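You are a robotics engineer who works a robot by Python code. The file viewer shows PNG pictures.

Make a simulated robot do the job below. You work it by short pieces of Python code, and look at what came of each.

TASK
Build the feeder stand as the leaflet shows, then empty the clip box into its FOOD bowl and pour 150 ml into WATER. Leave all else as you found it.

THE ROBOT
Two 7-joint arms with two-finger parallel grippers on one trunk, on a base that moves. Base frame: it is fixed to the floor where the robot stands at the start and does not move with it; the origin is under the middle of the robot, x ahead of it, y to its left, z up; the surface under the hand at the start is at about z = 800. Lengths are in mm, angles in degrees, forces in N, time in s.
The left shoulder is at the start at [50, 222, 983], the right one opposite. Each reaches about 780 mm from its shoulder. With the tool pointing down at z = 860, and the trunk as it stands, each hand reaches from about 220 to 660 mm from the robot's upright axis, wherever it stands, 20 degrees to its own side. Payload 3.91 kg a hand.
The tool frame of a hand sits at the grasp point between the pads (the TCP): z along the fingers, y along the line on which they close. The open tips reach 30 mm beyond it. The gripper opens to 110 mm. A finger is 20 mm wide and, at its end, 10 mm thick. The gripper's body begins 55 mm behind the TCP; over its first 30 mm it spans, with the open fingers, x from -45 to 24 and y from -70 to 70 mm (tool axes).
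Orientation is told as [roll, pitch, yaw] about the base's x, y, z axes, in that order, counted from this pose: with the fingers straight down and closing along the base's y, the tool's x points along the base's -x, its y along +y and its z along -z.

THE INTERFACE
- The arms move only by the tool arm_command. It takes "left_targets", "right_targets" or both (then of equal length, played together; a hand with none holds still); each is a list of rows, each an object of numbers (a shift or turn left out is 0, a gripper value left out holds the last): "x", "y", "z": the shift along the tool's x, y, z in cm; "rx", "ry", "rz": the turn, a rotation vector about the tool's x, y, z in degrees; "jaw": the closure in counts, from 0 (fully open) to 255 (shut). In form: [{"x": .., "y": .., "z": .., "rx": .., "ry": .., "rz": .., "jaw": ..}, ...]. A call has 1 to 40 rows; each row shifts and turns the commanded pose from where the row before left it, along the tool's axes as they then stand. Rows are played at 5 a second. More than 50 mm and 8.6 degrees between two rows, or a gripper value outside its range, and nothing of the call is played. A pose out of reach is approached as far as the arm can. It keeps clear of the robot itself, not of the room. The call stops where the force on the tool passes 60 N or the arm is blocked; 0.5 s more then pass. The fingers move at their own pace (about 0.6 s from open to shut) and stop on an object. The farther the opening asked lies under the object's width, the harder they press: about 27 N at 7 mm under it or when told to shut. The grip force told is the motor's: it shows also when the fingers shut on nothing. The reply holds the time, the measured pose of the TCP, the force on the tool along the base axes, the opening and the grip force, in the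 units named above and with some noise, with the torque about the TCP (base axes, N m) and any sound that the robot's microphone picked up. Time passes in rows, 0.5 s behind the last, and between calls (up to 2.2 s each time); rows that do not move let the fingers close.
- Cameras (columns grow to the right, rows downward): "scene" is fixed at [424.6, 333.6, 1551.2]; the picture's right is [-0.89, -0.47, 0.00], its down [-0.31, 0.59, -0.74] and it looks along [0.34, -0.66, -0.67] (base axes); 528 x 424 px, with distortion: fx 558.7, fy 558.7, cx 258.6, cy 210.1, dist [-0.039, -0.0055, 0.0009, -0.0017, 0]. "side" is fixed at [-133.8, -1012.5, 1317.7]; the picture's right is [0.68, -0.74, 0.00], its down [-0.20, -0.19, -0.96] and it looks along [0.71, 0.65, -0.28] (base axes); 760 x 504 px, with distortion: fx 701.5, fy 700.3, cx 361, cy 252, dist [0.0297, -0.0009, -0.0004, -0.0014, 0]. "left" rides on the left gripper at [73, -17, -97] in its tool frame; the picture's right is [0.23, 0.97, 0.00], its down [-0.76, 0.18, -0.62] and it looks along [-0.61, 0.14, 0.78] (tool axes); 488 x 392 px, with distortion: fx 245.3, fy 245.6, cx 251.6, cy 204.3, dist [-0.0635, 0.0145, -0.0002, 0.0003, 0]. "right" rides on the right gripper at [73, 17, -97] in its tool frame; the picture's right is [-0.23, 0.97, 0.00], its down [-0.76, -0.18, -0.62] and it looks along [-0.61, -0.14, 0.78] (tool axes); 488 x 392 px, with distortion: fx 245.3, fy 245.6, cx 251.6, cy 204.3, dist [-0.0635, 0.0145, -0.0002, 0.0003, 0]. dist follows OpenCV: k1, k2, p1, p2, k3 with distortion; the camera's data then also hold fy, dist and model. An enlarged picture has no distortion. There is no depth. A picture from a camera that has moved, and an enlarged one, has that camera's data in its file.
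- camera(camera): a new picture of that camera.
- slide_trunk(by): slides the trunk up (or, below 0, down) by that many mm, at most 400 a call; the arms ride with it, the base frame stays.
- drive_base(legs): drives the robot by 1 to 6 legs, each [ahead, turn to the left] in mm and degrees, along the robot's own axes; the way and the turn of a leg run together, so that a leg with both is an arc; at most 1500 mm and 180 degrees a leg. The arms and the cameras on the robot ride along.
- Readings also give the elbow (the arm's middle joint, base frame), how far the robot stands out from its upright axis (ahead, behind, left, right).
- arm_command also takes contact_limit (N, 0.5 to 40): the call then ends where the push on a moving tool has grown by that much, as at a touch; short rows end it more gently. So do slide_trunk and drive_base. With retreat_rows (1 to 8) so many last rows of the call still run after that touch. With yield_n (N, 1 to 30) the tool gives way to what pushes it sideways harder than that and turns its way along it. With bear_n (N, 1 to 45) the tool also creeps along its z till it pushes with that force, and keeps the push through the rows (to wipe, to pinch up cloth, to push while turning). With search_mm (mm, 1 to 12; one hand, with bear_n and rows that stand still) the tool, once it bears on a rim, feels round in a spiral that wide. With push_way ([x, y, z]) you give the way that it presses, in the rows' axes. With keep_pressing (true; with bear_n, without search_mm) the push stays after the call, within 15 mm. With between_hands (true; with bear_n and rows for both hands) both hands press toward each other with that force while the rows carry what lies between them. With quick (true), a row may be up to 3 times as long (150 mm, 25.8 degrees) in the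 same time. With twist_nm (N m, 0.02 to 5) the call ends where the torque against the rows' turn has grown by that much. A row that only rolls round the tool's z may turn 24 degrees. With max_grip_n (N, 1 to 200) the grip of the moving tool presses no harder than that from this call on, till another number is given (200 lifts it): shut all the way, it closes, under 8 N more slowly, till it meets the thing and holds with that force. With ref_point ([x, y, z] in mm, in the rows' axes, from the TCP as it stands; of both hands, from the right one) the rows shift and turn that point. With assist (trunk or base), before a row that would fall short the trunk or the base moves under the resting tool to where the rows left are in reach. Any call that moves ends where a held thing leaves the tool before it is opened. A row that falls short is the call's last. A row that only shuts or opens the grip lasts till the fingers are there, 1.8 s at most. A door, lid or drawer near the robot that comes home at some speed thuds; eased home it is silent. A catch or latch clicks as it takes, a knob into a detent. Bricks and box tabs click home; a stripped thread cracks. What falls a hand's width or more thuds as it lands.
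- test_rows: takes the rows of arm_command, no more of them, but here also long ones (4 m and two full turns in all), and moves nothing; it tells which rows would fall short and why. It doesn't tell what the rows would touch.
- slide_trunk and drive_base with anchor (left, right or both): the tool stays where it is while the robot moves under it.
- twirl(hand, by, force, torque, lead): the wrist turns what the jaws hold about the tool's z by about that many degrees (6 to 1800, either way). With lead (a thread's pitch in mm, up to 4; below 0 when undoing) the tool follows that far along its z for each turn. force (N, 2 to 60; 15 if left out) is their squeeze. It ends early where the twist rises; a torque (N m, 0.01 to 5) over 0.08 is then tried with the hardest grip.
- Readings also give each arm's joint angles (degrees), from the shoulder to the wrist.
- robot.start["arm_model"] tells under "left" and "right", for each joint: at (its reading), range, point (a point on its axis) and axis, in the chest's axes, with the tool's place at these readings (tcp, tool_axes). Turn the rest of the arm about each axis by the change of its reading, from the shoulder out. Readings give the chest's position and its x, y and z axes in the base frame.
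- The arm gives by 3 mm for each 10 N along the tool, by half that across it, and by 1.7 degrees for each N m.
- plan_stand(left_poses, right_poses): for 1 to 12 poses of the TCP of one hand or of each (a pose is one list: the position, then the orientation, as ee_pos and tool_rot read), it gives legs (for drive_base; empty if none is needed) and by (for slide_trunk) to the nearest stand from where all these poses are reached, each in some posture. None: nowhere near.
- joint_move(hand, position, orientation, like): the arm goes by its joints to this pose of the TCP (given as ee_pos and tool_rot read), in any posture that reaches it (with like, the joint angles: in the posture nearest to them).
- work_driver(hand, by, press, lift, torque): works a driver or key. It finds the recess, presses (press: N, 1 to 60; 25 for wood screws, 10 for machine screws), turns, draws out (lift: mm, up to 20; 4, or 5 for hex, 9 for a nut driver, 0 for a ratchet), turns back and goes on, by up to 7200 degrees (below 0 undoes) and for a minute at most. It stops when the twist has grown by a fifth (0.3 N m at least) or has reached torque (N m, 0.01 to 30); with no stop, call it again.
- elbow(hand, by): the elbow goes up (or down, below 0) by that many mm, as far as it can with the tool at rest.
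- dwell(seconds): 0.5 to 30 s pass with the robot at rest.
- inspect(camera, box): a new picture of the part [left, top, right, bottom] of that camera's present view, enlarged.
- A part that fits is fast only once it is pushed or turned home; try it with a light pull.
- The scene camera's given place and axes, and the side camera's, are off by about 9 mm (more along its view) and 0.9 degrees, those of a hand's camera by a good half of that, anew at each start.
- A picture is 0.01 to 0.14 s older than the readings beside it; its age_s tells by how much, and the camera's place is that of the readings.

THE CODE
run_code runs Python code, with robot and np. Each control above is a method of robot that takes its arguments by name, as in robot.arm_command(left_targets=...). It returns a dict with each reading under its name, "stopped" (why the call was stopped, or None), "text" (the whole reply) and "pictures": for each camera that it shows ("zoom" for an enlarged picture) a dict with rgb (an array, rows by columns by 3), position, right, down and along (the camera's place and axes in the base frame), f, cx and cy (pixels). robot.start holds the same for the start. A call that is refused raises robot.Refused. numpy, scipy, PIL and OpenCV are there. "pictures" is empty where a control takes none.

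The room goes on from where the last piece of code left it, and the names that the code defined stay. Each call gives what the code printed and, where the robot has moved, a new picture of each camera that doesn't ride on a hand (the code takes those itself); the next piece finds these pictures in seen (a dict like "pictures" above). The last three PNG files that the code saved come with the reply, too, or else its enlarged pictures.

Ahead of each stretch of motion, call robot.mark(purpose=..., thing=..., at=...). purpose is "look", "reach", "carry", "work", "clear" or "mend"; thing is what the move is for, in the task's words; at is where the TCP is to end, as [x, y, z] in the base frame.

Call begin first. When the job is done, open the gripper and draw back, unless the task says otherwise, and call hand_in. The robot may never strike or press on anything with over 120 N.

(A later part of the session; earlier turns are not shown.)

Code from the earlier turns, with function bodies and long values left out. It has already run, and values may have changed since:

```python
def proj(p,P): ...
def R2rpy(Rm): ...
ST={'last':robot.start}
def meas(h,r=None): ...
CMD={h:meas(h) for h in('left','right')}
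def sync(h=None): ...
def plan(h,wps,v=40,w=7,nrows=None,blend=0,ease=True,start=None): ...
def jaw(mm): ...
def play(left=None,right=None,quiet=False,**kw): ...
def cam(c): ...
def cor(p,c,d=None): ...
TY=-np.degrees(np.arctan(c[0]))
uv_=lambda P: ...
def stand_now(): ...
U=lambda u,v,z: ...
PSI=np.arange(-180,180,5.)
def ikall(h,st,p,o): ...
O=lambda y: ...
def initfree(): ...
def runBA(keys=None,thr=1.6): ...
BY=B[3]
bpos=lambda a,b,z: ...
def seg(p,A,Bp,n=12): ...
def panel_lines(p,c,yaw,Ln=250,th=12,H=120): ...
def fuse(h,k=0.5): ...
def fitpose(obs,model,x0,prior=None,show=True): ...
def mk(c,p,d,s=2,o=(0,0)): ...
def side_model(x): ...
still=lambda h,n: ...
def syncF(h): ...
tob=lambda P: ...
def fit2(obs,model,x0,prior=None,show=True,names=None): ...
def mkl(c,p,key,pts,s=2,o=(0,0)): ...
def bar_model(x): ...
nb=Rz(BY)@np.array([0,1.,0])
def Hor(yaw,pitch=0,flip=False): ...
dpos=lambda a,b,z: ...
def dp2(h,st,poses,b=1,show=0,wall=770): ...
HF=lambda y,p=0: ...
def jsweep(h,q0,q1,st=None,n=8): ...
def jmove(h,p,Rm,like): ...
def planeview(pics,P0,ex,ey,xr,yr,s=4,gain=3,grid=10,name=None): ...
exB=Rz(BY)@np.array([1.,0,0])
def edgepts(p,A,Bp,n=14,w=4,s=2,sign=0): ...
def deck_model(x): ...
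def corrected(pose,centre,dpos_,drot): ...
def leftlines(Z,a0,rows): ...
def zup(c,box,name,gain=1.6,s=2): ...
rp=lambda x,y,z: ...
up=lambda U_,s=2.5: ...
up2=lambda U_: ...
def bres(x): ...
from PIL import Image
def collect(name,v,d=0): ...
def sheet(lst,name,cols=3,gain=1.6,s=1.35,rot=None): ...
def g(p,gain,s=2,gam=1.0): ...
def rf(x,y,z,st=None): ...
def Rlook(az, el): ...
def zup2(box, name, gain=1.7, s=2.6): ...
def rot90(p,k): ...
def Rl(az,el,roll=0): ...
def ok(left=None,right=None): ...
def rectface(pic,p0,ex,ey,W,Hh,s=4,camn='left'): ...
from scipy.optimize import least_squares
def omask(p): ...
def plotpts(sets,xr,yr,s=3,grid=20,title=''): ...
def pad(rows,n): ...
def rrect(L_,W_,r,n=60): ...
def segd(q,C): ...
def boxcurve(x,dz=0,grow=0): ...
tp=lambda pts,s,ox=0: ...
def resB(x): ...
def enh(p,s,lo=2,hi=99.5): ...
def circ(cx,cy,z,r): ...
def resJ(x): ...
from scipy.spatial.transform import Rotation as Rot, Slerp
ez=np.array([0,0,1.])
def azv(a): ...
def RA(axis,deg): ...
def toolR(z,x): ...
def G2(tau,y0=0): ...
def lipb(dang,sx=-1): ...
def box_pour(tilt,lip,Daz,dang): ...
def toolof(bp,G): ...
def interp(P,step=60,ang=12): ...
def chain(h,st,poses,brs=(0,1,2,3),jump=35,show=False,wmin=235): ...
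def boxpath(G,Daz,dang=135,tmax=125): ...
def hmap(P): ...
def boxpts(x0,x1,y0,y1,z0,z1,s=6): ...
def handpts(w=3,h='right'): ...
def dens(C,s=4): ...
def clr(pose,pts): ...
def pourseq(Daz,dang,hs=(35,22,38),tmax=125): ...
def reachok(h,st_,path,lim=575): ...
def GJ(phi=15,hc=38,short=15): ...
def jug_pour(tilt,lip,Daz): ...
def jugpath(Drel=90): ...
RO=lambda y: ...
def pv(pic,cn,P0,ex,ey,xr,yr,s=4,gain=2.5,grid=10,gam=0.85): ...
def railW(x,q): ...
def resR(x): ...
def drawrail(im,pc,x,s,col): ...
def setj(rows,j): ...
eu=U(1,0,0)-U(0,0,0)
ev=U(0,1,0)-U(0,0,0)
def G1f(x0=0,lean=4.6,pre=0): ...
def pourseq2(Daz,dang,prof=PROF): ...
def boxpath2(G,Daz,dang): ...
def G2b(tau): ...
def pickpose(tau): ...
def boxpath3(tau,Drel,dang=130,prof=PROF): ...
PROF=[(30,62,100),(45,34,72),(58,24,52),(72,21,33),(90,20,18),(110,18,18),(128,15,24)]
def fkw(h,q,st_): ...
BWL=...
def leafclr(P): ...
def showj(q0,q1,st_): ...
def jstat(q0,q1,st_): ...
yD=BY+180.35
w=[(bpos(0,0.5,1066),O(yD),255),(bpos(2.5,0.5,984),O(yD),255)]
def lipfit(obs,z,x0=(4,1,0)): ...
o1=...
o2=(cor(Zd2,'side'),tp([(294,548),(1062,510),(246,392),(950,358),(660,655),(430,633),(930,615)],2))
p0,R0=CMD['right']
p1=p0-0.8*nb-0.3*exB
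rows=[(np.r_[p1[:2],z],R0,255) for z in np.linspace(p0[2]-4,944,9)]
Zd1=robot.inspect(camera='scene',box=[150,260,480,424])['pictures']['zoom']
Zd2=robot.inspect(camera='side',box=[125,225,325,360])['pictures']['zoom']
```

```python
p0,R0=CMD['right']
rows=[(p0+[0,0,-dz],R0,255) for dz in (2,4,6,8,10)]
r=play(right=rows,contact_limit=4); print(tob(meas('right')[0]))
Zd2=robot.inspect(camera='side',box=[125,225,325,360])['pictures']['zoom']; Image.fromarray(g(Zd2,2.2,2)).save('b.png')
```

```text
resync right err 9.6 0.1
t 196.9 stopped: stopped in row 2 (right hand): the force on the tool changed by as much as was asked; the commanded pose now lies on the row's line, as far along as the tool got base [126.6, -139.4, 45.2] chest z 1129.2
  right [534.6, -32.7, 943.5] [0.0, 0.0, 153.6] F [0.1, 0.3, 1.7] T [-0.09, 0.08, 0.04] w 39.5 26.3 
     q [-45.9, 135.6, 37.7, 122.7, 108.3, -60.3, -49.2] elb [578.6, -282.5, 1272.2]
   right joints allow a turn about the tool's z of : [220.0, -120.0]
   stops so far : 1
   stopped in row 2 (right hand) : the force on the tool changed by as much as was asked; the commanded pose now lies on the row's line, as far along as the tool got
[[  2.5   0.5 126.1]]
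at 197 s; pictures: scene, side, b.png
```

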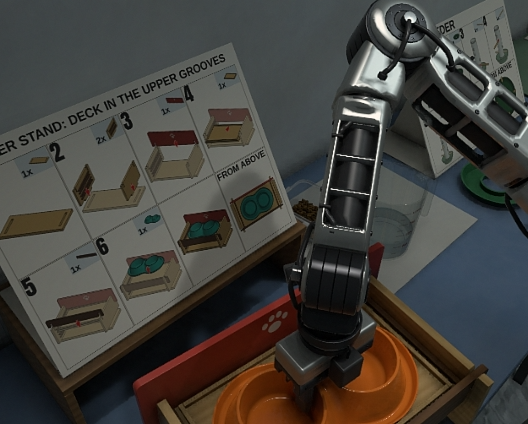

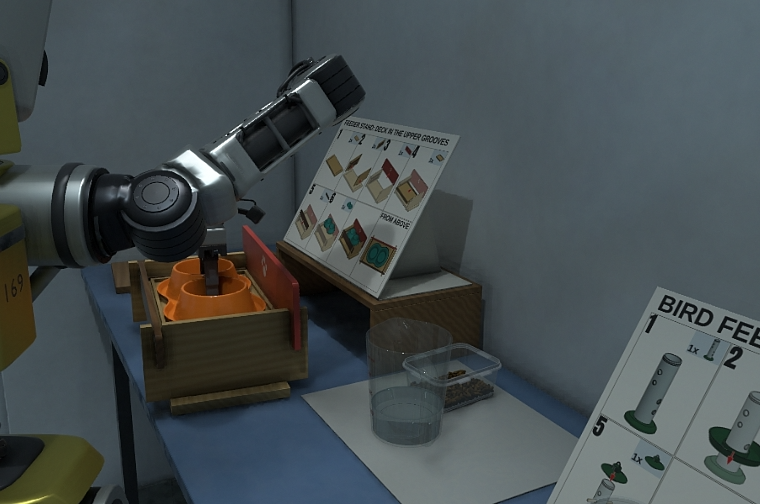

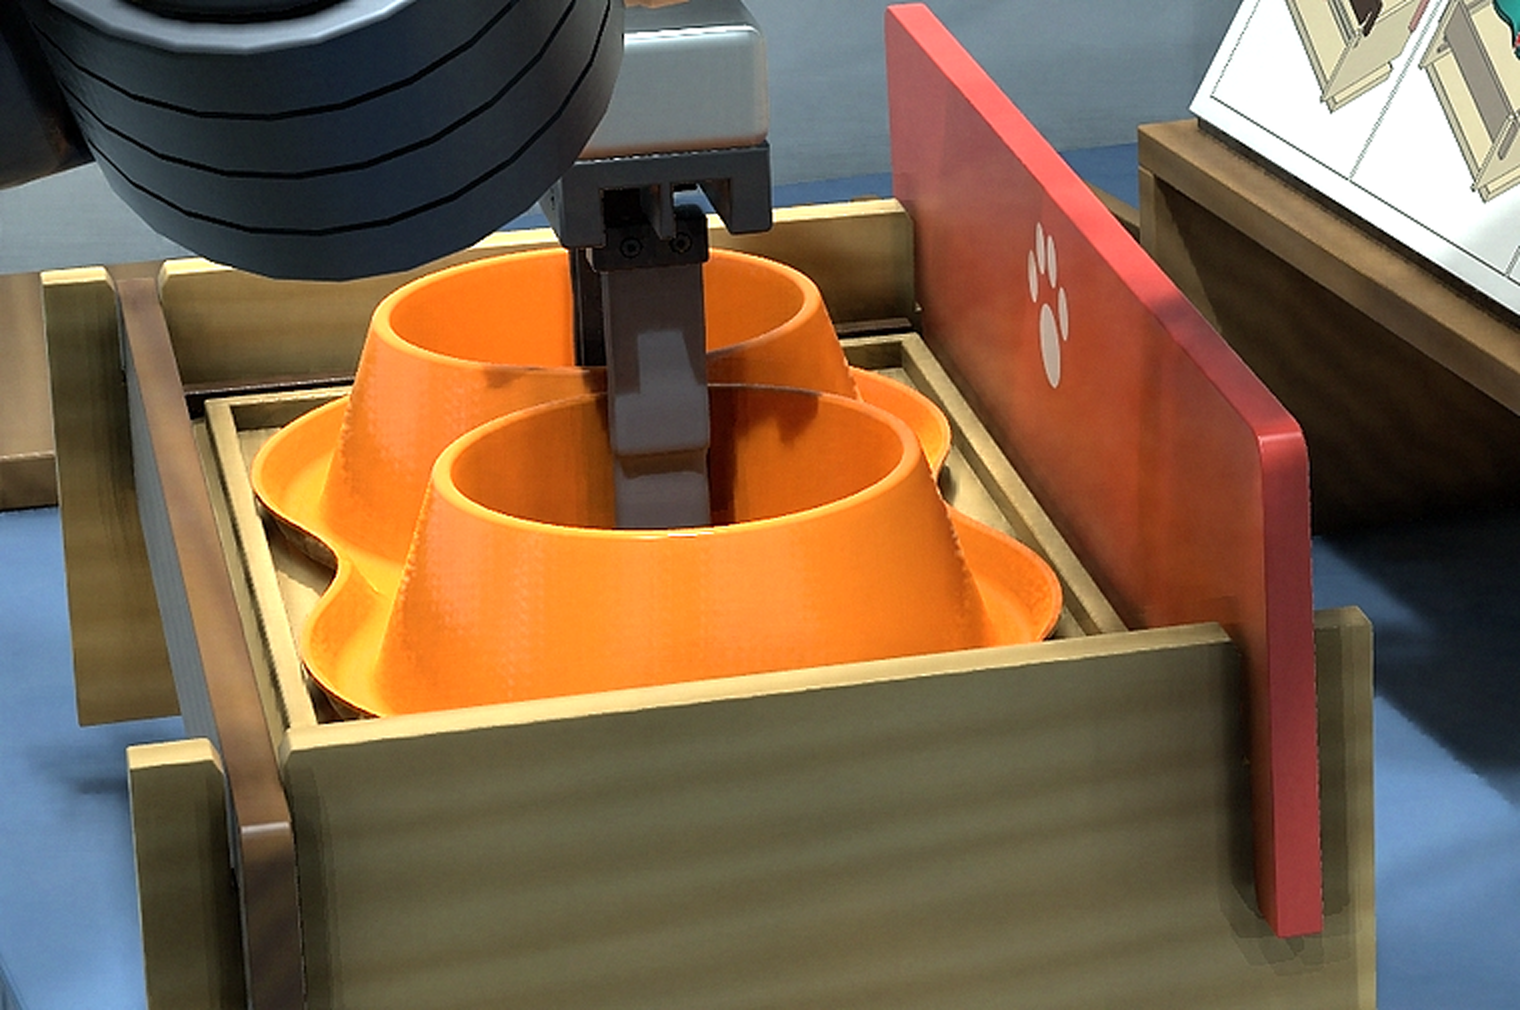

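```python
st=stand_now()
def roomclr(P):
    Q=(P@np.stack([eu,ev,ez],1)); u,v,z=Q.T
    wall=(950-u).min()
    leaf=np.where((v>-75)&(v<390)&(z<1215),np.maximum(742+(z-930)*149/263,729)-u,999).min()
    dj=np.hypot(u-688,v+233); jug=np.where((dj<75)|((abs(u-665)<25)&(v<-280)&(v>-340)),z-946,999).min()
    stn=(P[:,2]-hmap(P)).min()
    bird=np.where((v<-420)&(z<1120),760+(z-800)*0.5-u,999).min()
    return [int(x) for x in (wall,leaf,jug,stn,bird)]
def armpts(pts):
    out=[]; dirs=np.vstack([np.eye(3),-np.eye(3),eu,-eu,ev,-ev])
    for a,b,r0,r1 in ((pts[1],pts[3],65,55),(pts[3],pts[5],55,48)):
        for s in np.linspace(0,1,10): out.append(a+(b-a)*s+dirs*(r0+(r1-r0)*s))
    return np.vstack(out)
HP30=handpts(34)[::3]
def jpath(q0,q1,show=False):
    m=np.full(5,999)
    for s in np.linspace(0,1,15):
        p,R_,pts=fkw('right',q0+(q1-q0)*s,st); c_=roomclr(np.vstack([p+HP30@R_.T,armpts(pts)])); m=np.minimum(m,c_)
        if show: print(np.round(uv_(p)),np.round(R_[:,2]@np.stack([eu,ev,ez],1),2),c_,np.round(uv_(pts[3])))
    return m
tau=46; pk=pickpose(tau); res=[]
for lift in (bpos(0,0,1060),bpos(0,-60,1090),U(560,0,1100)):
  for yl in (BY+180,):
    Q,mar,E=ikall('right',st,lift,O(yl)); i=int(np.argmin(abs(PSI-50))); qa=Q[2,i]
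    for du,dv,dz in ((-40,0,150),(-90,-20,200),(-140,-30,220),(-90,-60,260)):
        ph=pk[0]+du*eu+dv*ev+dz*ez
        Q2,mar2,E2=ikall('right',st,ph,R2rpy(pk[1]))
        for ps_ in (50,70,90,110):
            j=int(np.argmin(abs(PSI-ps_)))
            if mar2[0,j]>5: res.append((np.round(uv_(lift)).tolist(),(du,dv,dz),ps_,np.round(Q2[0,j]).tolist(),jpath(qa,Q2[0,j]).tolist(),[int(x) for x in jstat(qa,Q2[0,j],st)[:2]]))
for r_ in res: print(r_)
```

```text
at 197 s; pictures: none, as the robot has not moved
```

```python
for du,dv,dz in ((0,0,0),(0,0,70),(0,0,130),(-40,0,150),(-90,-20,200)):
    ph=pk[0]+du*eu+dv*ev+dz*ez; Q2,mar2,E2=ikall('right',st,ph,R2rpy(pk[1]))
    for b in range(4):
        okk=np.where(mar2[b]>3)[0]
        if len(okk):
            j=mar2[b].argmax(); print((du,dv,dz),b,'psi',PSI[okk].tolist()[::3],'best',PSI[j],np.round(Q2[b,j]),round(mar2[b,j]),np.round(uv_(E2[j])))
print(np.round(pk[1].T@np.stack([eu,ev,ez],1),2))
```

```text
(0, 0, 0) 0 psi [-90.0, -75.0, -60.0, -45.0, -30.0, -15.0, 0.0, 90.0, 105.0, 120.0, 135.0, 150.0, 165.0] best 120.0 [-34.  57.  59.  57. 103. -86. -85.] 29 [ 588. -322. 1001.]
(0, 0, 0) 1 psi [-90.0, -75.0, -60.0, -45.0, -30.0, -15.0, 0.0, 90.0, 105.0, 120.0, 135.0, 150.0, 165.0] best 120.0 [-34.  57.  59.  57. -77.  86.  95.] 29 [ 588. -322. 1001.]
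(0, 0, 0) 2 psi [-25.0, -10.0, 5.0, 20.0, 70.0, 85.0, 100.0, 115.0, 130.0, 145.0] best -5.0 [ -35.  106.  -58.   57. -129.  -73. -135.] 31 [ 669. -225. 1179.]
(0, 0, 0) 3 psi [-25.0, -10.0, 5.0, 20.0, 35.0, 50.0, 65.0, 80.0, 95.0, 110.0, 125.0, 140.0] best 25.0 [ 22. 102. -88.  57.  20.  65.  57.] 45 [ 647. -284. 1168.]
(0, 0, 70) 0 psi [-75.0, -60.0, -45.0, -30.0, -15.0, 0.0, 115.0, 130.0, 145.0, 160.0] best -25.0 [ 137.   61.  110.   63. -112.  -86. -138.] 29 [ 669. -176. 1219.]
(0, 0, 70) 1 psi [-75.0, -60.0, -45.0, -30.0, -15.0, 0.0, 115.0, 130.0, 145.0, 160.0] best -25.0 [137.  61. 110.  63.  68.  86.  42.] 29 [ 669. -176. 1219.]
(0, 0, 70) 2 psi [-45.0, -30.0, -15.0, 0.0, 15.0, 65.0, 80.0, 95.0, 110.0, 125.0, 140.0] best 90.0 [ 105.  115. -107.   63.  132.  -76.  -85.] 32 [ 594. -355. 1096.]
(0, 0, 70) 3 psi [-45.0, -30.0, -15.0, 0.0, 15.0, 30.0, 45.0, 60.0, 75.0, 90.0, 105.0, 120.0, 135.0, 150.0] best 45.0 [ 44. 111. -90.  63.  -2.  66.  73.] 36 [ 618. -321. 1192.]
(0, 0, 130) 0 psi [-65.0, -50.0, -35.0, -20.0, -5.0, 125.0, 140.0, 155.0] best -25.0 [ 145.   55.  102.   65. -114.  -90. -134.] 25 [ 656. -170. 1254.]
(0, 0, 130) 1 psi [-65.0, -50.0, -35.0, -20.0, -5.0, 125.0, 140.0, 155.0] best -25.0 [145.  55. 102.  65.  66.  90.  46.] 25 [ 656. -170. 1254.]
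(0, 0, 130) 2 psi [-55.0, -40.0, -25.0, -10.0, 5.0, 20.0, 70.0, 85.0, 100.0, 115.0, 130.0, 145.0] best 95.0 [ 97. 115. -93.  65. 130. -81. -78.] 32 [ 593. -358. 1115.]
(0, 0, 130) 3 psi [-55.0, -40.0, -25.0, -10.0, 5.0, 20.0, 35.0, 50.0, 65.0, 80.0, 95.0, 110.0, 125.0, 140.0, 155.0] best 85.0 [ 85. 114. -90.  65. -41.  77.  98.] 33 [ 593. -358. 1139.]
(-40, 0, 150) 0 psi [-60.0, -45.0, -30.0, -15.0, 125.0, 140.0] best -30.0 [ 146.   47.   96.   79. -112.  -92. -141.] 23 [ 641. -144. 1284.]
(-40, 0, 150) 1 psi [-60.0, -45.0, -30.0, -15.0, 125.0, 140.0] best -30.0 [146.  47.  96.  79.  68.  92.  39.] 23 [ 641. -144. 1284.]
(-40, 0, 150) 2 psi [-60.0, -45.0, -30.0, -15.0, 0.0, 15.0, 65.0, 80.0, 95.0, 110.0, 125.0, 140.0] best 105.0 [105. 123. -90.  79. 123. -84. -68.] 24 [ 562. -381. 1093.]
(-40, 0, 150) 3 psi [-60.0, -45.0, -30.0, -15.0, 0.0, 15.0, 30.0, 45.0, 60.0, 75.0, 90.0, 105.0, 120.0, 135.0, 150.0] best 105.0 [105. 123. -90.  79. -57.  84. 112.] 24 [ 562. -381. 1093.]
(-90, -20, 200) 0 psi [-50.0, -35.0, -20.0, 130.0] best -30.0 [ 153.   38.   86.   89. -117.  -96. -145.] 17 [ 610. -139. 1327.]
(-90, -20, 200) 1 psi [-50.0, -35.0, -20.0, 130.0] best -30.0 [153.  38.  86.  89.  63.  96.  35.] 17 [ 610. -139. 1327.]
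(-90, -20, 200) 2 psi [-50.0, -35.0, -20.0, -5.0, 10.0, 25.0, 75.0, 90.0, 105.0, 120.0, 135.0] best 120.0 [112. 129. -79.  89. 117. -96. -57.] 18 [ 536. -394. 1068.]
(-90, -20, 200) 3 psi [-50.0, -35.0, -20.0, -5.0, 10.0, 25.0, 40.0, 55.0, 70.0, 85.0, 100.0, 115.0, 130.0] best 120.0 [112. 129. -79.  89. -63.  96. 123.] 18 [ 536. -394. 1068.]
[[-0.  -0.7 -0.7]
 [-1.  -0.   0. ]
 [ 0.   0.7 -0.7]]
at 197 s; pictures: none, as the robot has not moved
```

```python
res=[]
for lift in (bpos(0,0,1050),bpos(0,-60,1080),U(560,0,1100)):
    Q,mar,E=ikall('right',st,lift,O(BY+180)); i=int(np.argmin(abs(PSI-50))); qa=Q[2,i]
    for du,dv,dz in ((-20,-30,110),(-40,0,150),(-90,-20,200)):
        ph=pk[0]+du*eu+dv*ev+dz*ez
        Q2,mar2,E2=ikall('right',st,ph,R2rpy(pk[1]))
        for ps_ in (85,95):
            j=int(np.argmin(abs(PSI-ps_)))
            if mar2[2,j]>5: res.append((np.round(uv_(lift)).tolist(),(du,dv,dz),ps_,np.round(Q2[2,j]).tolist(),jpath(qa,Q2[2,j]).tolist(),[int(x) for x in jstat(qa,Q2[2,j],st)[:2]]))
for r_ in res: print(r_)
p0,R0=CMD['right']
hb=pk[0]-25*eu-20*ev+120*ez
G=G2b(tau)
def rowsof(P,j=255): return [(p,R_,j) for p,R_ in P]
mid=toolof(box_pour(15,U(600,-30,1075),(TY+130+BY+195)/2,130),G)
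full=interp([(p0,R0),(p0+[0,0,110],R0),(U(690,-130,1100),Slerp([0,1],Rot.from_matrix([R0,pk[1]]))(0.6).as_matrix()),(hb,pk[1]),pk,(pk[0]+[0,0,150],pk[1]),mid]+[toolof(b,G) for b in pourseq2(BY+195,130,PROF)],step=150,ang=30)[1:]
print(len(full)); ok(right=rowsof(full))
```

```text
([513.0, 145.0, 1050.0], (-20, -30, 110), 85, [89.0, 120.0, -95.0, 68.0, 139.0, -78.0, -85.0], [27, 6, 172, 68, 999], [0, 172])
([513.0, 145.0, 1050.0], (-20, -30, 110), 95, [100.0, 120.0, -96.0, 68.0, 130.0, -82.0, -81.0], [27, 25, 157, 68, 278], [0, 189])
([513.0, 145.0, 1050.0], (-40, 0, 150), 85, [82.0, 123.0, -86.0, 79.0, 140.0, -74.0, -77.0], [47, 13, 172, 68, 999], [0, 141])
([513.0, 145.0, 1050.0], (-40, 0, 150), 95, [93.0, 123.0, -88.0, 79.0, 131.0, -79.0, -72.0], [47, 30, 160, 68, 999], [0, 156])
([513.0, 145.0, 1050.0], (-90, -20, 200), 85, [76.0, 134.0, -78.0, 89.0, 143.0, -77.0, -73.0], [97, 67, 115, 68, 999], [0, 125])
([513.0, 145.0, 1050.0], (-90, -20, 200), 95, [86.0, 133.0, -78.0, 89.0, 135.0, -81.0, -68.0], [97, 74, 115, 68, 999], [0, 137])
([505.0, 85.0, 1080.0], (-20, -30, 110), 85, [89.0, 120.0, -95.0, 68.0, 139.0, -78.0, -85.0], [27, 10, 172, 101, 999], [0, 149])
([505.0, 85.0, 1080.0], (-20, -30, 110), 95, [100.0, 120.0, -96.0, 68.0, 130.0, -82.0, -81.0], [27, 33, 157, 107, 278], [0, 163])
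([505.0, 85.0, 1080.0], (-40, 0, 150), 85, [82.0, 123.0, -86.0, 79.0, 140.0, -74.0, -77.0], [47, 13, 156, 101, 999], [0, 123])
([505.0, 85.0, 1080.0], (-40, 0, 150), 95, [93.0, 123.0, -88.0, 79.0, 131.0, -79.0, -72.0], [47, 35, 145, 111, 999], [0, 134])
([505.0, 85.0, 1080.0], (-90, -20, 200), 85, [76.0, 134.0, -78.0, 89.0, 143.0, -77.0, -73.0], [97, 72, 115, 103, 999], [0, 106])
([505.0, 85.0, 1080.0], (-90, -20, 200), 95, [86.0, 133.0, -78.0, 89.0, 135.0, -81.0, -68.0], [97, 89, 115, 107, 999], [0, 116])
([560.0, 0.0, 1100.0], (-20, -30, 110), 85, [89.0, 120.0, -95.0, 68.0, 139.0, -78.0, -85.0], [27, 39, 141, 90, 999], [0, 101])
([560.0, 0.0, 1100.0], (-20, -30, 110), 95, [100.0, 120.0, -96.0, 68.0, 130.0, -82.0, -81.0], [27, 66, 144, 92, 278], [0, 110])
([560.0, 0.0, 1100.0], (-40, 0, 150), 85, [82.0, 123.0, -86.0, 79.0, 140.0, -74.0, -77.0], [47, 35, 120, 88, 999], [0, 81])
([560.0, 0.0, 1100.0], (-40, 0, 150), 95, [93.0, 123.0, -88.0, 79.0, 131.0, -79.0, -72.0], [47, 61, 120, 90, 999], [0, 88])
([560.0, 0.0, 1100.0], (-90, -20, 200), 85, [76.0, 134.0, -78.0, 89.0, 143.0, -77.0, -73.0], [97, 94, 115, 89, 999], [0, 67])
([560.0, 0.0, 1100.0], (-90, -20, 200), 95, [86.0, 133.0, -78.0, 89.0, 135.0, -81.0, -68.0], [97, 107, 115, 92, 999], [0, 74])
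19
right hand would fall short: row 18, 19 (row 18: joint 1, 2 at its end (1 is at the shoulder); short by 32.0 mm and 14.0 degrees; another posture of the arm reaches the last pose; with assist the robot looks for a place from which the rows are in reach)
at 197 s; pictures: scene, side
```

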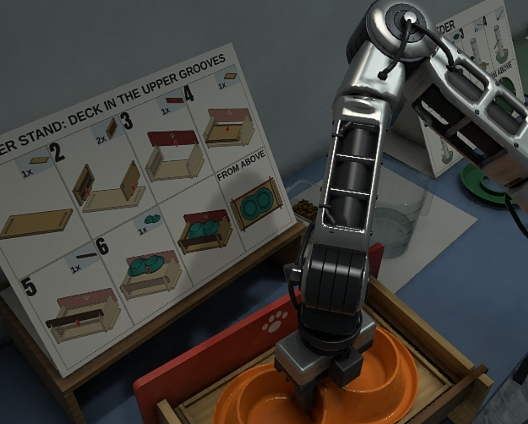

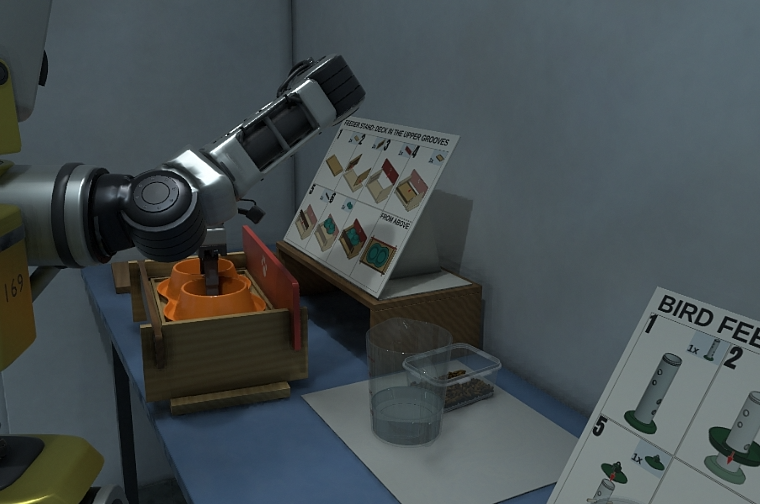

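```python
p0,R0=CMD['right']; lift=U(555,10,1100)
rows=[(p0,R0,jaw(52)),(p0,R0,jaw(56))]+setj(plan('right',[(p0+[0,0,95],R0,jaw(56)),(lift,R0,jaw(56))],v=32,w=6,blend=1),jaw(56))
rows=rows[:-3]+setj(rows[-3:],jaw(36))
print(np.round([np.r_[tob(x[0])[0][:2],x[0][2]] for x in rows]))
if ok(right=rows):
    robot.mark(purpose='clear',thing='double bowl',at=lift.tolist())
    r=play(right=rows)
    Zd1=robot.inspect(camera='scene',box=[190,290,440,424])['pictures']['zoom']; Zd2=robot.inspect(camera='side',box=[135,235,305,345])['pictures']['zoom']
    Image.fromarray(g(Zd1,2.2,2.8)).save('a.png'); Image.fromarray(g(Zd2,2.2,2)).save('b.png')
```

```text
[[   2.    0.  944.]
 [   2.    0.  944.]
 [   2.    0.  959.]
 [   2.    0.  988.]
 [   3.   -1. 1016.]
 [   7.  -10. 1038.]
 [  16.  -30. 1053.]
 [  27.  -54. 1065.]
 [  37.  -78. 1076.]
 [  48. -103. 1088.]
 [  56. -121. 1097.]
 [  59. -128. 1100.]]
every row is in reach
t 200.0 stopped: None base [126.6, -139.4, 45.2] chest z 1129.2
  right [527.5, -174.3, 1099.4] [-0.2, -0.1, 153.5] F [-0.5, 0.5, -0.7] T [0.01, -0.02, 0.03] w 36.3 0.0 
     q [-4.7, 102.5, 38.2, 131.3, 122.3, -104.8, -58.0] elb [536.0, -450.3, 1207.0]
   right joints allow a turn about the tool's z of : [260.0, -110.0]
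   stops so far : 1
at 200 s; pictures: scene, side, a.png, b.png
```

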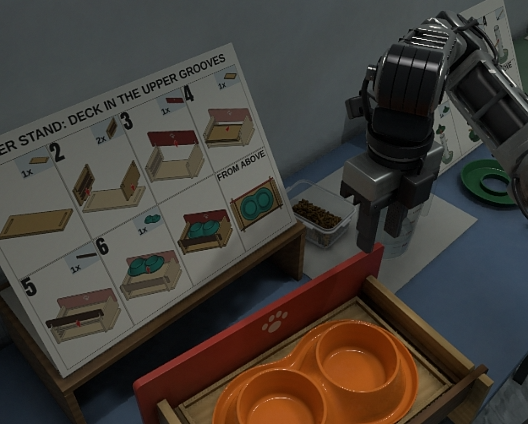

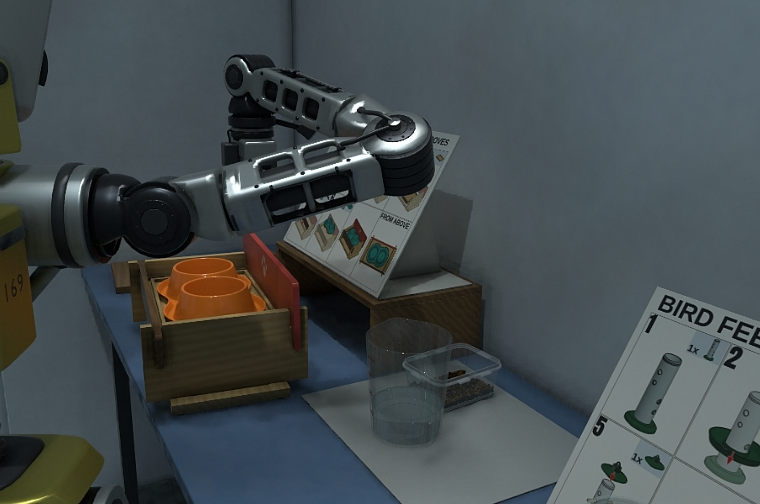

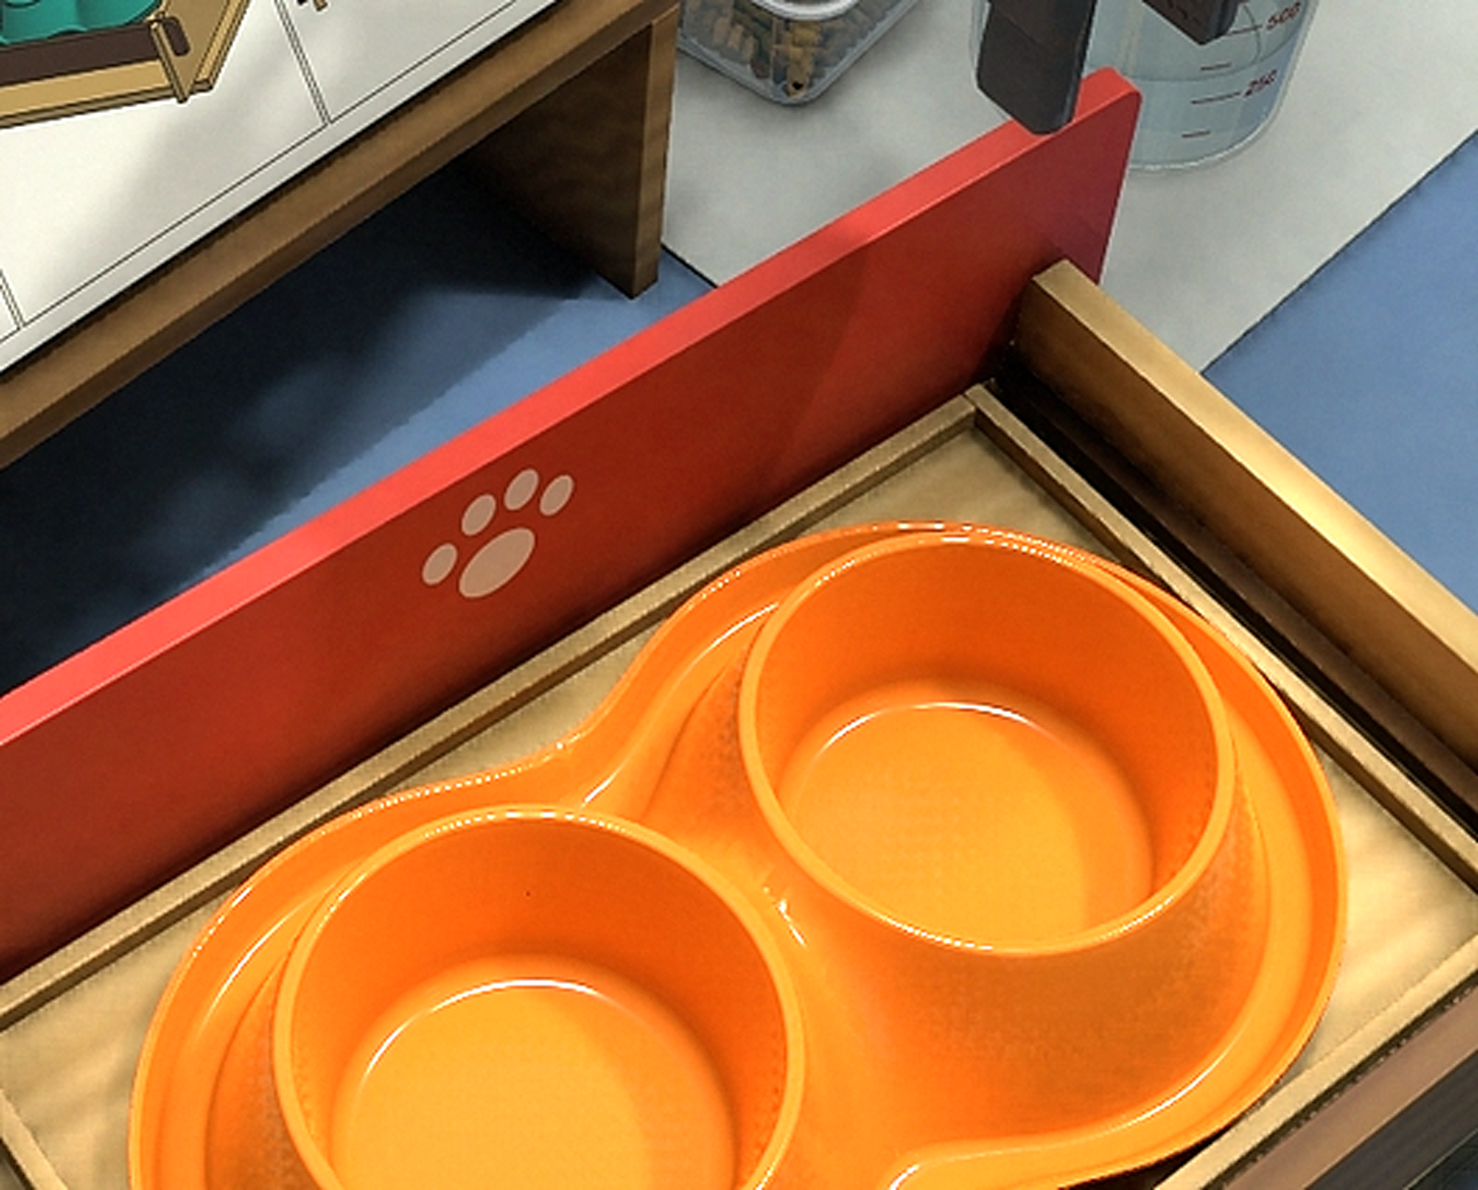

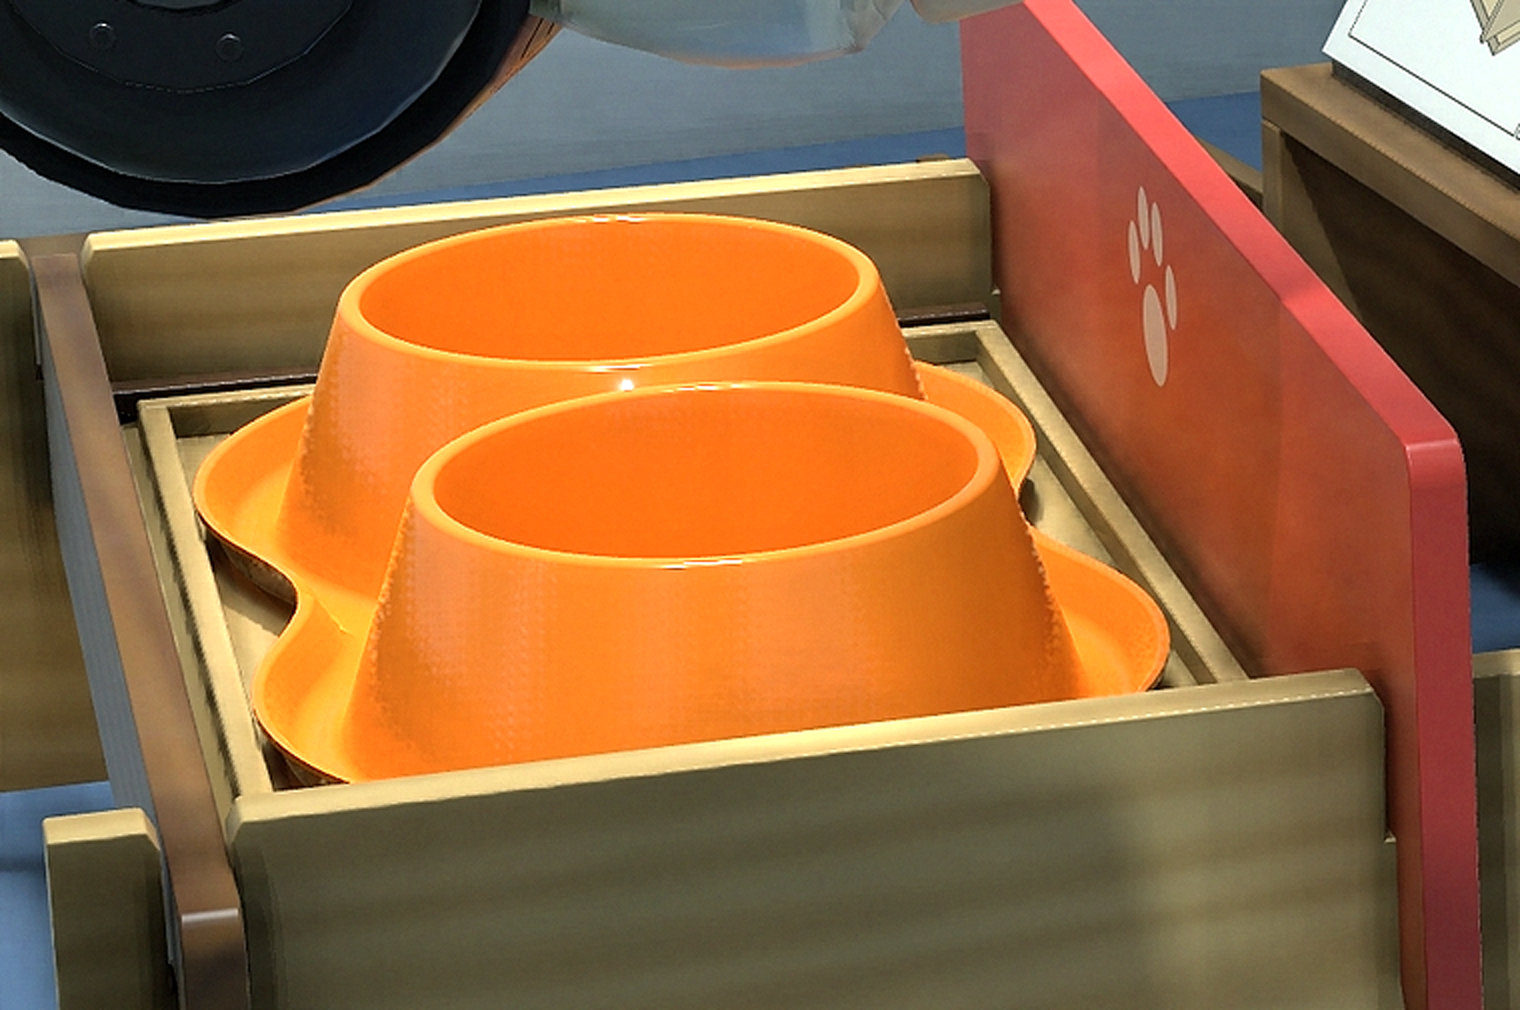

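```python
D1c=cor(Zd1,'scene'); D2c=cor(Zd2,'side')
obsR=[(D1c,tp([(757,720),(790,620),(870,556),(960,543),(1070,572),(1170,655),(1217,770),(1195,860),(1110,925),(1000,940),(880,905),(790,820)],2.8)),(D2c,tp([(433,490),(480,440),(600,402),(730,390),(900,408),(979,460),(920,515),(700,556),(520,545)],2))]
obsL=[(D1c,tp([(292,1050),(320,935),(410,848),(530,820),(650,855),(750,950),(789,1070),(755,1180),(320,1165)],2.8)),(D2c,tp([(360,305),(420,258),(540,230),(660,222),(790,238),(858,280),(800,325),(620,360),(440,348)],2))]
def cfit(obs,x0):
    def res(x):
        C=circ(*bpos(x[0],x[1],0)[:2],x[2],x[3]); o=[]
        for pc,pts in obs:
            cc=proj(pc,C); sc=np.linalg.norm(np.array(pc['position'])-C[0])/pc['f']; o+=[segd(q,cc)*sc for q in pts]
        return np.array(o)
    s=least_squares(res,x0); return np.round(s.x,1),np.sqrt(np.mean(s.fun**2)).round(2)
print('right cup',cfit(obsR,[3,-61,946,50])); print('left cup',cfit(obsL,[3,61,946,50]))
p0,R0=CMD['right']; q0=np.array(ST['last']['right_joint angles'])
full=interp([(p0,R0),(hb,pk[1]),pk,(pk[0]+[0,0,150],pk[1]),mid]+[toolof(b,G) for b in pourseq2(BY+195,130,PROF)],step=150,ang=30)[1:]
print(len(full)); ok(right=rowsof(full))
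for du,dv,dz in ((-20,-30,110),(-40,-20,140)):
    ph=pk[0]+du*eu+dv*ev+dz*ez; Q2,mar2,E2=ikall('right',st,ph,R2rpy(pk[1]))
    for ps_ in (90,100):
        j=int(np.argmin(abs(PSI-ps_))); print((du,dv,dz),ps_,np.round(Q2[2,j]),np.round(uv_(E2[j])),jpath(q0,Q2[2,j]),np.round(jstat(q0,Q2[2,j],st)[:2]))
```

```text
right cup (array([  0.6, -58.5, 949.1,  49.2]), np.float64(0.8))
left cup (array([ -0.3,  62.8, 948.9,  49.1]), np.float64(0.97))
17
every row is in reach
(-20, -30, 110) 90 [ 95. 120. -96.  68. 134. -80. -83.] [ 571. -377. 1117.] [ 27  -6 165  88 282] [  0. 101.]
(-20, -30, 110) 100 [105. 121. -97.  68. 125. -84. -79.] [ 571. -375. 1091.] [ 27  -1 149  92 286] [  0. 112.]
(-40, -20, 140) 90 [ 89. 124. -89.  76. 135. -78. -78.] [ 555. -389. 1132.] [ 47   1 152  86 999] [ 0. 89.]
(-40, -20, 140) 100 [100. 124. -90.  76. 127. -83. -74.] [ 556. -387. 1103.] [ 47  22 145  92 279] [  0. 100.]
at 200 s; pictures: scene, side
```

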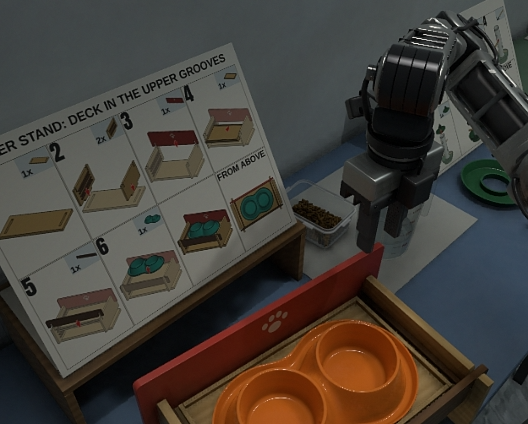

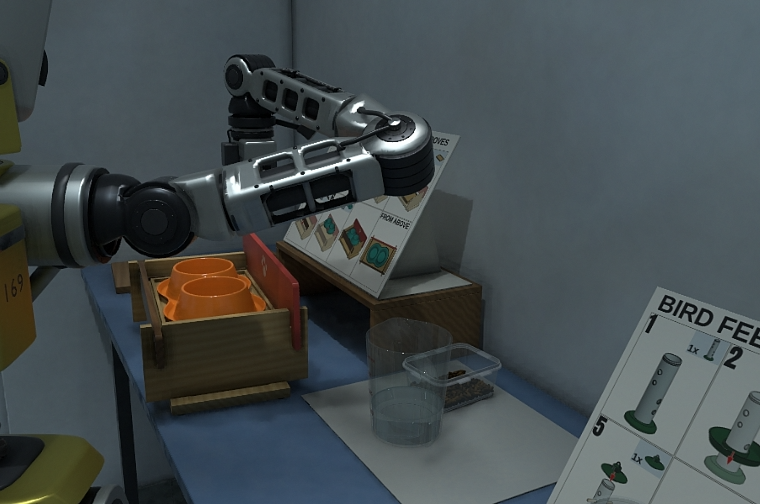

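```python
cupL=bpos(1.5,62,947); cupR=bpos(1.5,-60,947)
hb=pk[0]-18*eu-45*ev+85*ez
Rm_=Slerp([0,1],Rot.from_matrix([R0,pk[1]]))(0.7).as_matrix()
w=[(U(745,-175,1070),Rm_,jaw(34)),(hb,pk[1],jaw(34))]
rows=plan('right',w,v=34,w=7,blend=1); print(len(rows))
for p,R_,j in rows[::2]+rows[-1:]: print(np.round(uv_(p)),roomclr(p+HP30@R_.T))
rest=interp([(hb,pk[1]),pk,(pk[0]+[0,0,150],pk[1]),mid]+[toolof(b,G) for b in pourseq2(BY+195,130,PROF)],step=150,ang=30)[1:]
if ok(right=rows+rowsof(rest)):
    robot.mark(purpose='reach',thing='clip box',at=hb.tolist())
    r=play(right=rows); print(uv_(r['right_elbow']),uv_(meas('right')[0]),uv_(hb))
    R21=cam('right'); Image.fromarray(g(R21,1.6,3.2)[::-1,::-1]).save('a.png')
```

```text
16
[ 566.   -1. 1098.] [287, 219, 999, 129, 999]
[ 606.  -40. 1092.] [244, 193, 999, 68, 999]
[ 646.  -79. 1086.] [208, 146, 187, 250, 999]
[ 687. -118. 1079.] [171, 156, 159, 244, 999]
[ 727. -157. 1073.] [133, 999, 92, 238, 999]
[ 769. -183. 1044.] [98, 999, 67, 211, 999]
[ 813. -198.  996.] [61, 999, 71, 165, 999]
[ 852. -211.  955.] [30, 999, 999, 126, 999]
[ 858. -213.  947.] [25, 999, 999, 119, 27]
right hand would fall short: row 28, 29 (row 28: joint 1, 2 at its end (1 is at the shoulder); short by 34.0 mm and 15.0 degrees; another posture of the arm reaches the last pose; with assist the robot looks for a place from which the rows are in reach)
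at 200 s; pictures: scene, side
```

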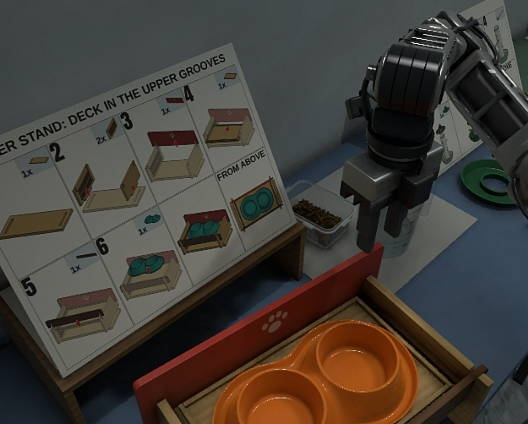

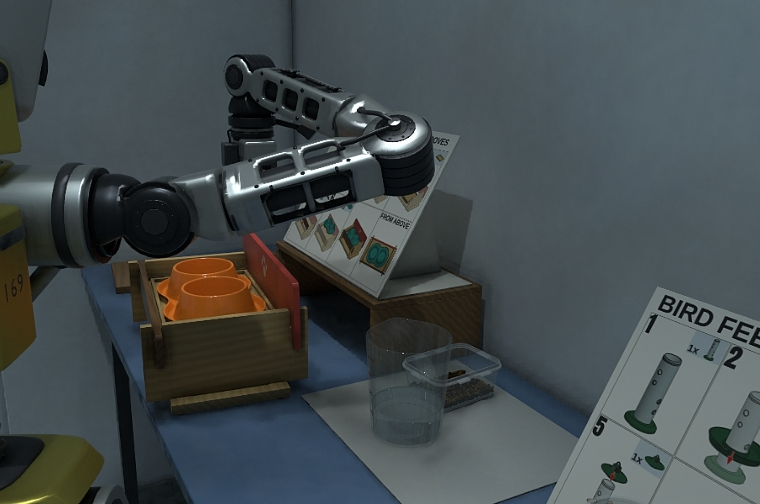

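```python
for du,dv,dz in ((-30,-60,110),(-40,-80,130),(-30,-90,100),(-50,-60,120),(-25,-70,80)):
    ph=pk[0]+du*eu+dv*ev+dz*ez; Q2,mar2,E2=ikall('right',st,ph,R2rpy(pk[1]))
    for ps_ in (85,95):
        j=int(np.argmin(abs(PSI-ps_))); print((du,dv,dz),ps_,np.round(Q2[2,j]),np.round(uv_(E2[j])),jpath(q0,Q2[2,j]),np.round(jstat(q0,Q2[2,j],st)[:2]))
ph=pk[0]-40*eu-70*ev+115*ez; Q2,mar2,E2=ikall('right',st,ph,R2rpy(pk[1])); j=int(np.argmin(abs(PSI-95))); jpath(q0,Q2[2,j],True)
```

```text
(-30, -60, 110) 85 [ 89. 123. -95.  67. 139. -81. -88.] [ 559. -386. 1129.] [ 36  -3 172  86  28] [  0. 103.]
(-30, -60, 110) 95 [ 99. 123. -95.  67. 130. -85. -84.] [ 558. -385. 1104.] [ 37  29 158  91  28] [  0. 114.]
(-40, -80, 130) 85 [ 86. 125. -91.  67. 140. -84. -88.] [ 548. -393. 1139.] [ 44  20 157  86  32] [  0. 104.]
(-40, -80, 130) 95 [ 95. 126. -91.  67. 131. -88. -84.] [ 548. -393. 1114.] [ 46  40 164  92  32] [  0. 115.]
(-30, -90, 100) 85 [ 92. 123. -97.  61. 139. -84. -93.] [ 559. -386. 1123.] [ 32  19 164  87   3] [  0. 114.]
(-30, -90, 100) 95 [101. 123. -96.  61. 130. -88. -89.] [ 558. -385. 1100.] [ 33  22 151  93   3] [  0. 127.]
(-50, -60, 120) 85 [ 87. 127. -93.  74. 139. -79. -86.] [ 540. -398. 1135.] [55 16 98 85 53] [ 0. 98.]
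(-50, -60, 120) 95 [ 97. 127. -93.  74. 130. -84. -81.] [ 539. -398. 1108.] [56 47 98 90 53] [  0. 109.]
(-25, -70, 80) 85 [  95.  121. -102.   62.  138.  -81.  -92.] [ 565. -381. 1113.] [ 28 -12 149  86  -1] [  0. 113.]
(-25, -70, 80) 95 [ 105.  122. -101.   62.  129.  -85.  -88.] [ 563. -380. 1090.] [ 29  10 136  92  -1] [  0. 126.]
[ 554.   11. 1100.] [-0.  0. -1.] [239, 234, 193, 133, 999] [ 655. -247. 1204.]
[ 571.   16. 1107.] [-0.  0. -1.] [244, 217, 200, 160, 999] [ 650. -254. 1212.]
[ 590.   18. 1114.] [-0.1  0.  -1. ] [250, 199, 206, 91, 999] [ 644. -263. 1219.]
[ 612.   17. 1120.] [-0.1  0.1 -1. ] [237, 178, 222, 97, 999] [ 637. -273. 1223.]
[ 637.   11. 1126.] [-0.1  0.1 -1. ] [213, 156, 235, 190, 999] [ 630. -285. 1226.]
[ 663.    1. 1131.] [-0.1  0.2 -1. ] [189, 133, 236, 248, 999] [ 622. -297. 1227.]
[ 691.  -13. 1133.] [-0.1  0.2 -1. ] [166, 124, 245, 264, 999] [ 613. -311. 1224.]
[ 719.  -33. 1133.] [-0.1  0.3 -0.9] [141, 97, 240, 264, 999] [ 604. -325. 1219.]
[ 746.  -58. 1129.] [-0.1  0.4 -0.9] [114, 64, 243, 264, 999] [ 595. -339. 1212.]
[ 771.  -87. 1120.] [-0.1  0.5 -0.9] [92, 36, 231, 264, 999] [ 587. -352. 1201.]
[ 793. -119. 1106.] [-0.1  0.5 -0.8] [76, 999, 184, 264, 999] [ 578. -364. 1187.]
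[ 811. -151. 1084.] [-0.1  0.6 -0.8] [60, 999, 160, 250, 999] [ 569. -375. 1170.]
[ 825. -184. 1055.] [-0.1  0.6 -0.8] [50, 999, 152, 223, 999] [ 561. -383. 1151.]
[ 833. -213. 1020.] [-0.   0.7 -0.7] [46, 999, 193, 189, 999] [ 554. -389. 1130.]
[ 836. -238.  977.] [-0.   0.7 -0.7] [47, 999, 161, 149, 31] [ 548. -392. 1106.]
at 200 s; pictures: none, as the robot has not moved
```

```python
ph=pk[0]-48*eu-58*ev+120*ez; Q2,mar2,E2=ikall('right',st,ph,R2rpy(pk[1])); j=int(np.argmin(abs(PSI-95))); print(np.round(Q2[2,j]),jpath(q0,Q2[2,j]))
robot.mark(purpose='reach',thing='clip box',at=ph.tolist())
try:
    r=jmove('right',ph,pk[1],Q2[2,j].tolist()); print(uv_(np.array(r['right_elbow'])),uv_(meas('right')[0]),uv_(ph))
    R21=cam('right'); Image.fromarray(g(R21,1.6,3.2)[::-1,::-1]).save('a.png')
except robot.Refused as e: print('refused',e)
```

```text
[ 97. 127. -93.  73. 130. -83. -81.] [55 46 98 90 53]
t 204.4 stopped: None base [126.6, -139.4, 45.2] chest z 1129.4
  right [707.5, -485.8, 982.0] [0.1, -46.4, 70.5] F [0.3, -0.5, 0.7] T [0.0, 0.0, -0.01] w 36.3 0.1 
     q [98.2, 126.8, -92.8, 73.0, 129.8, -84.0, -81.1] elb [380.1, -553.4, 1105.0]
   stops so far : 1
[ 541.  -397.5 1105. ] [ 827.9 -226.   982. ] [ 828.2 -226.3  982.4]
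at 204 s; pictures: scene, side, a.png
```

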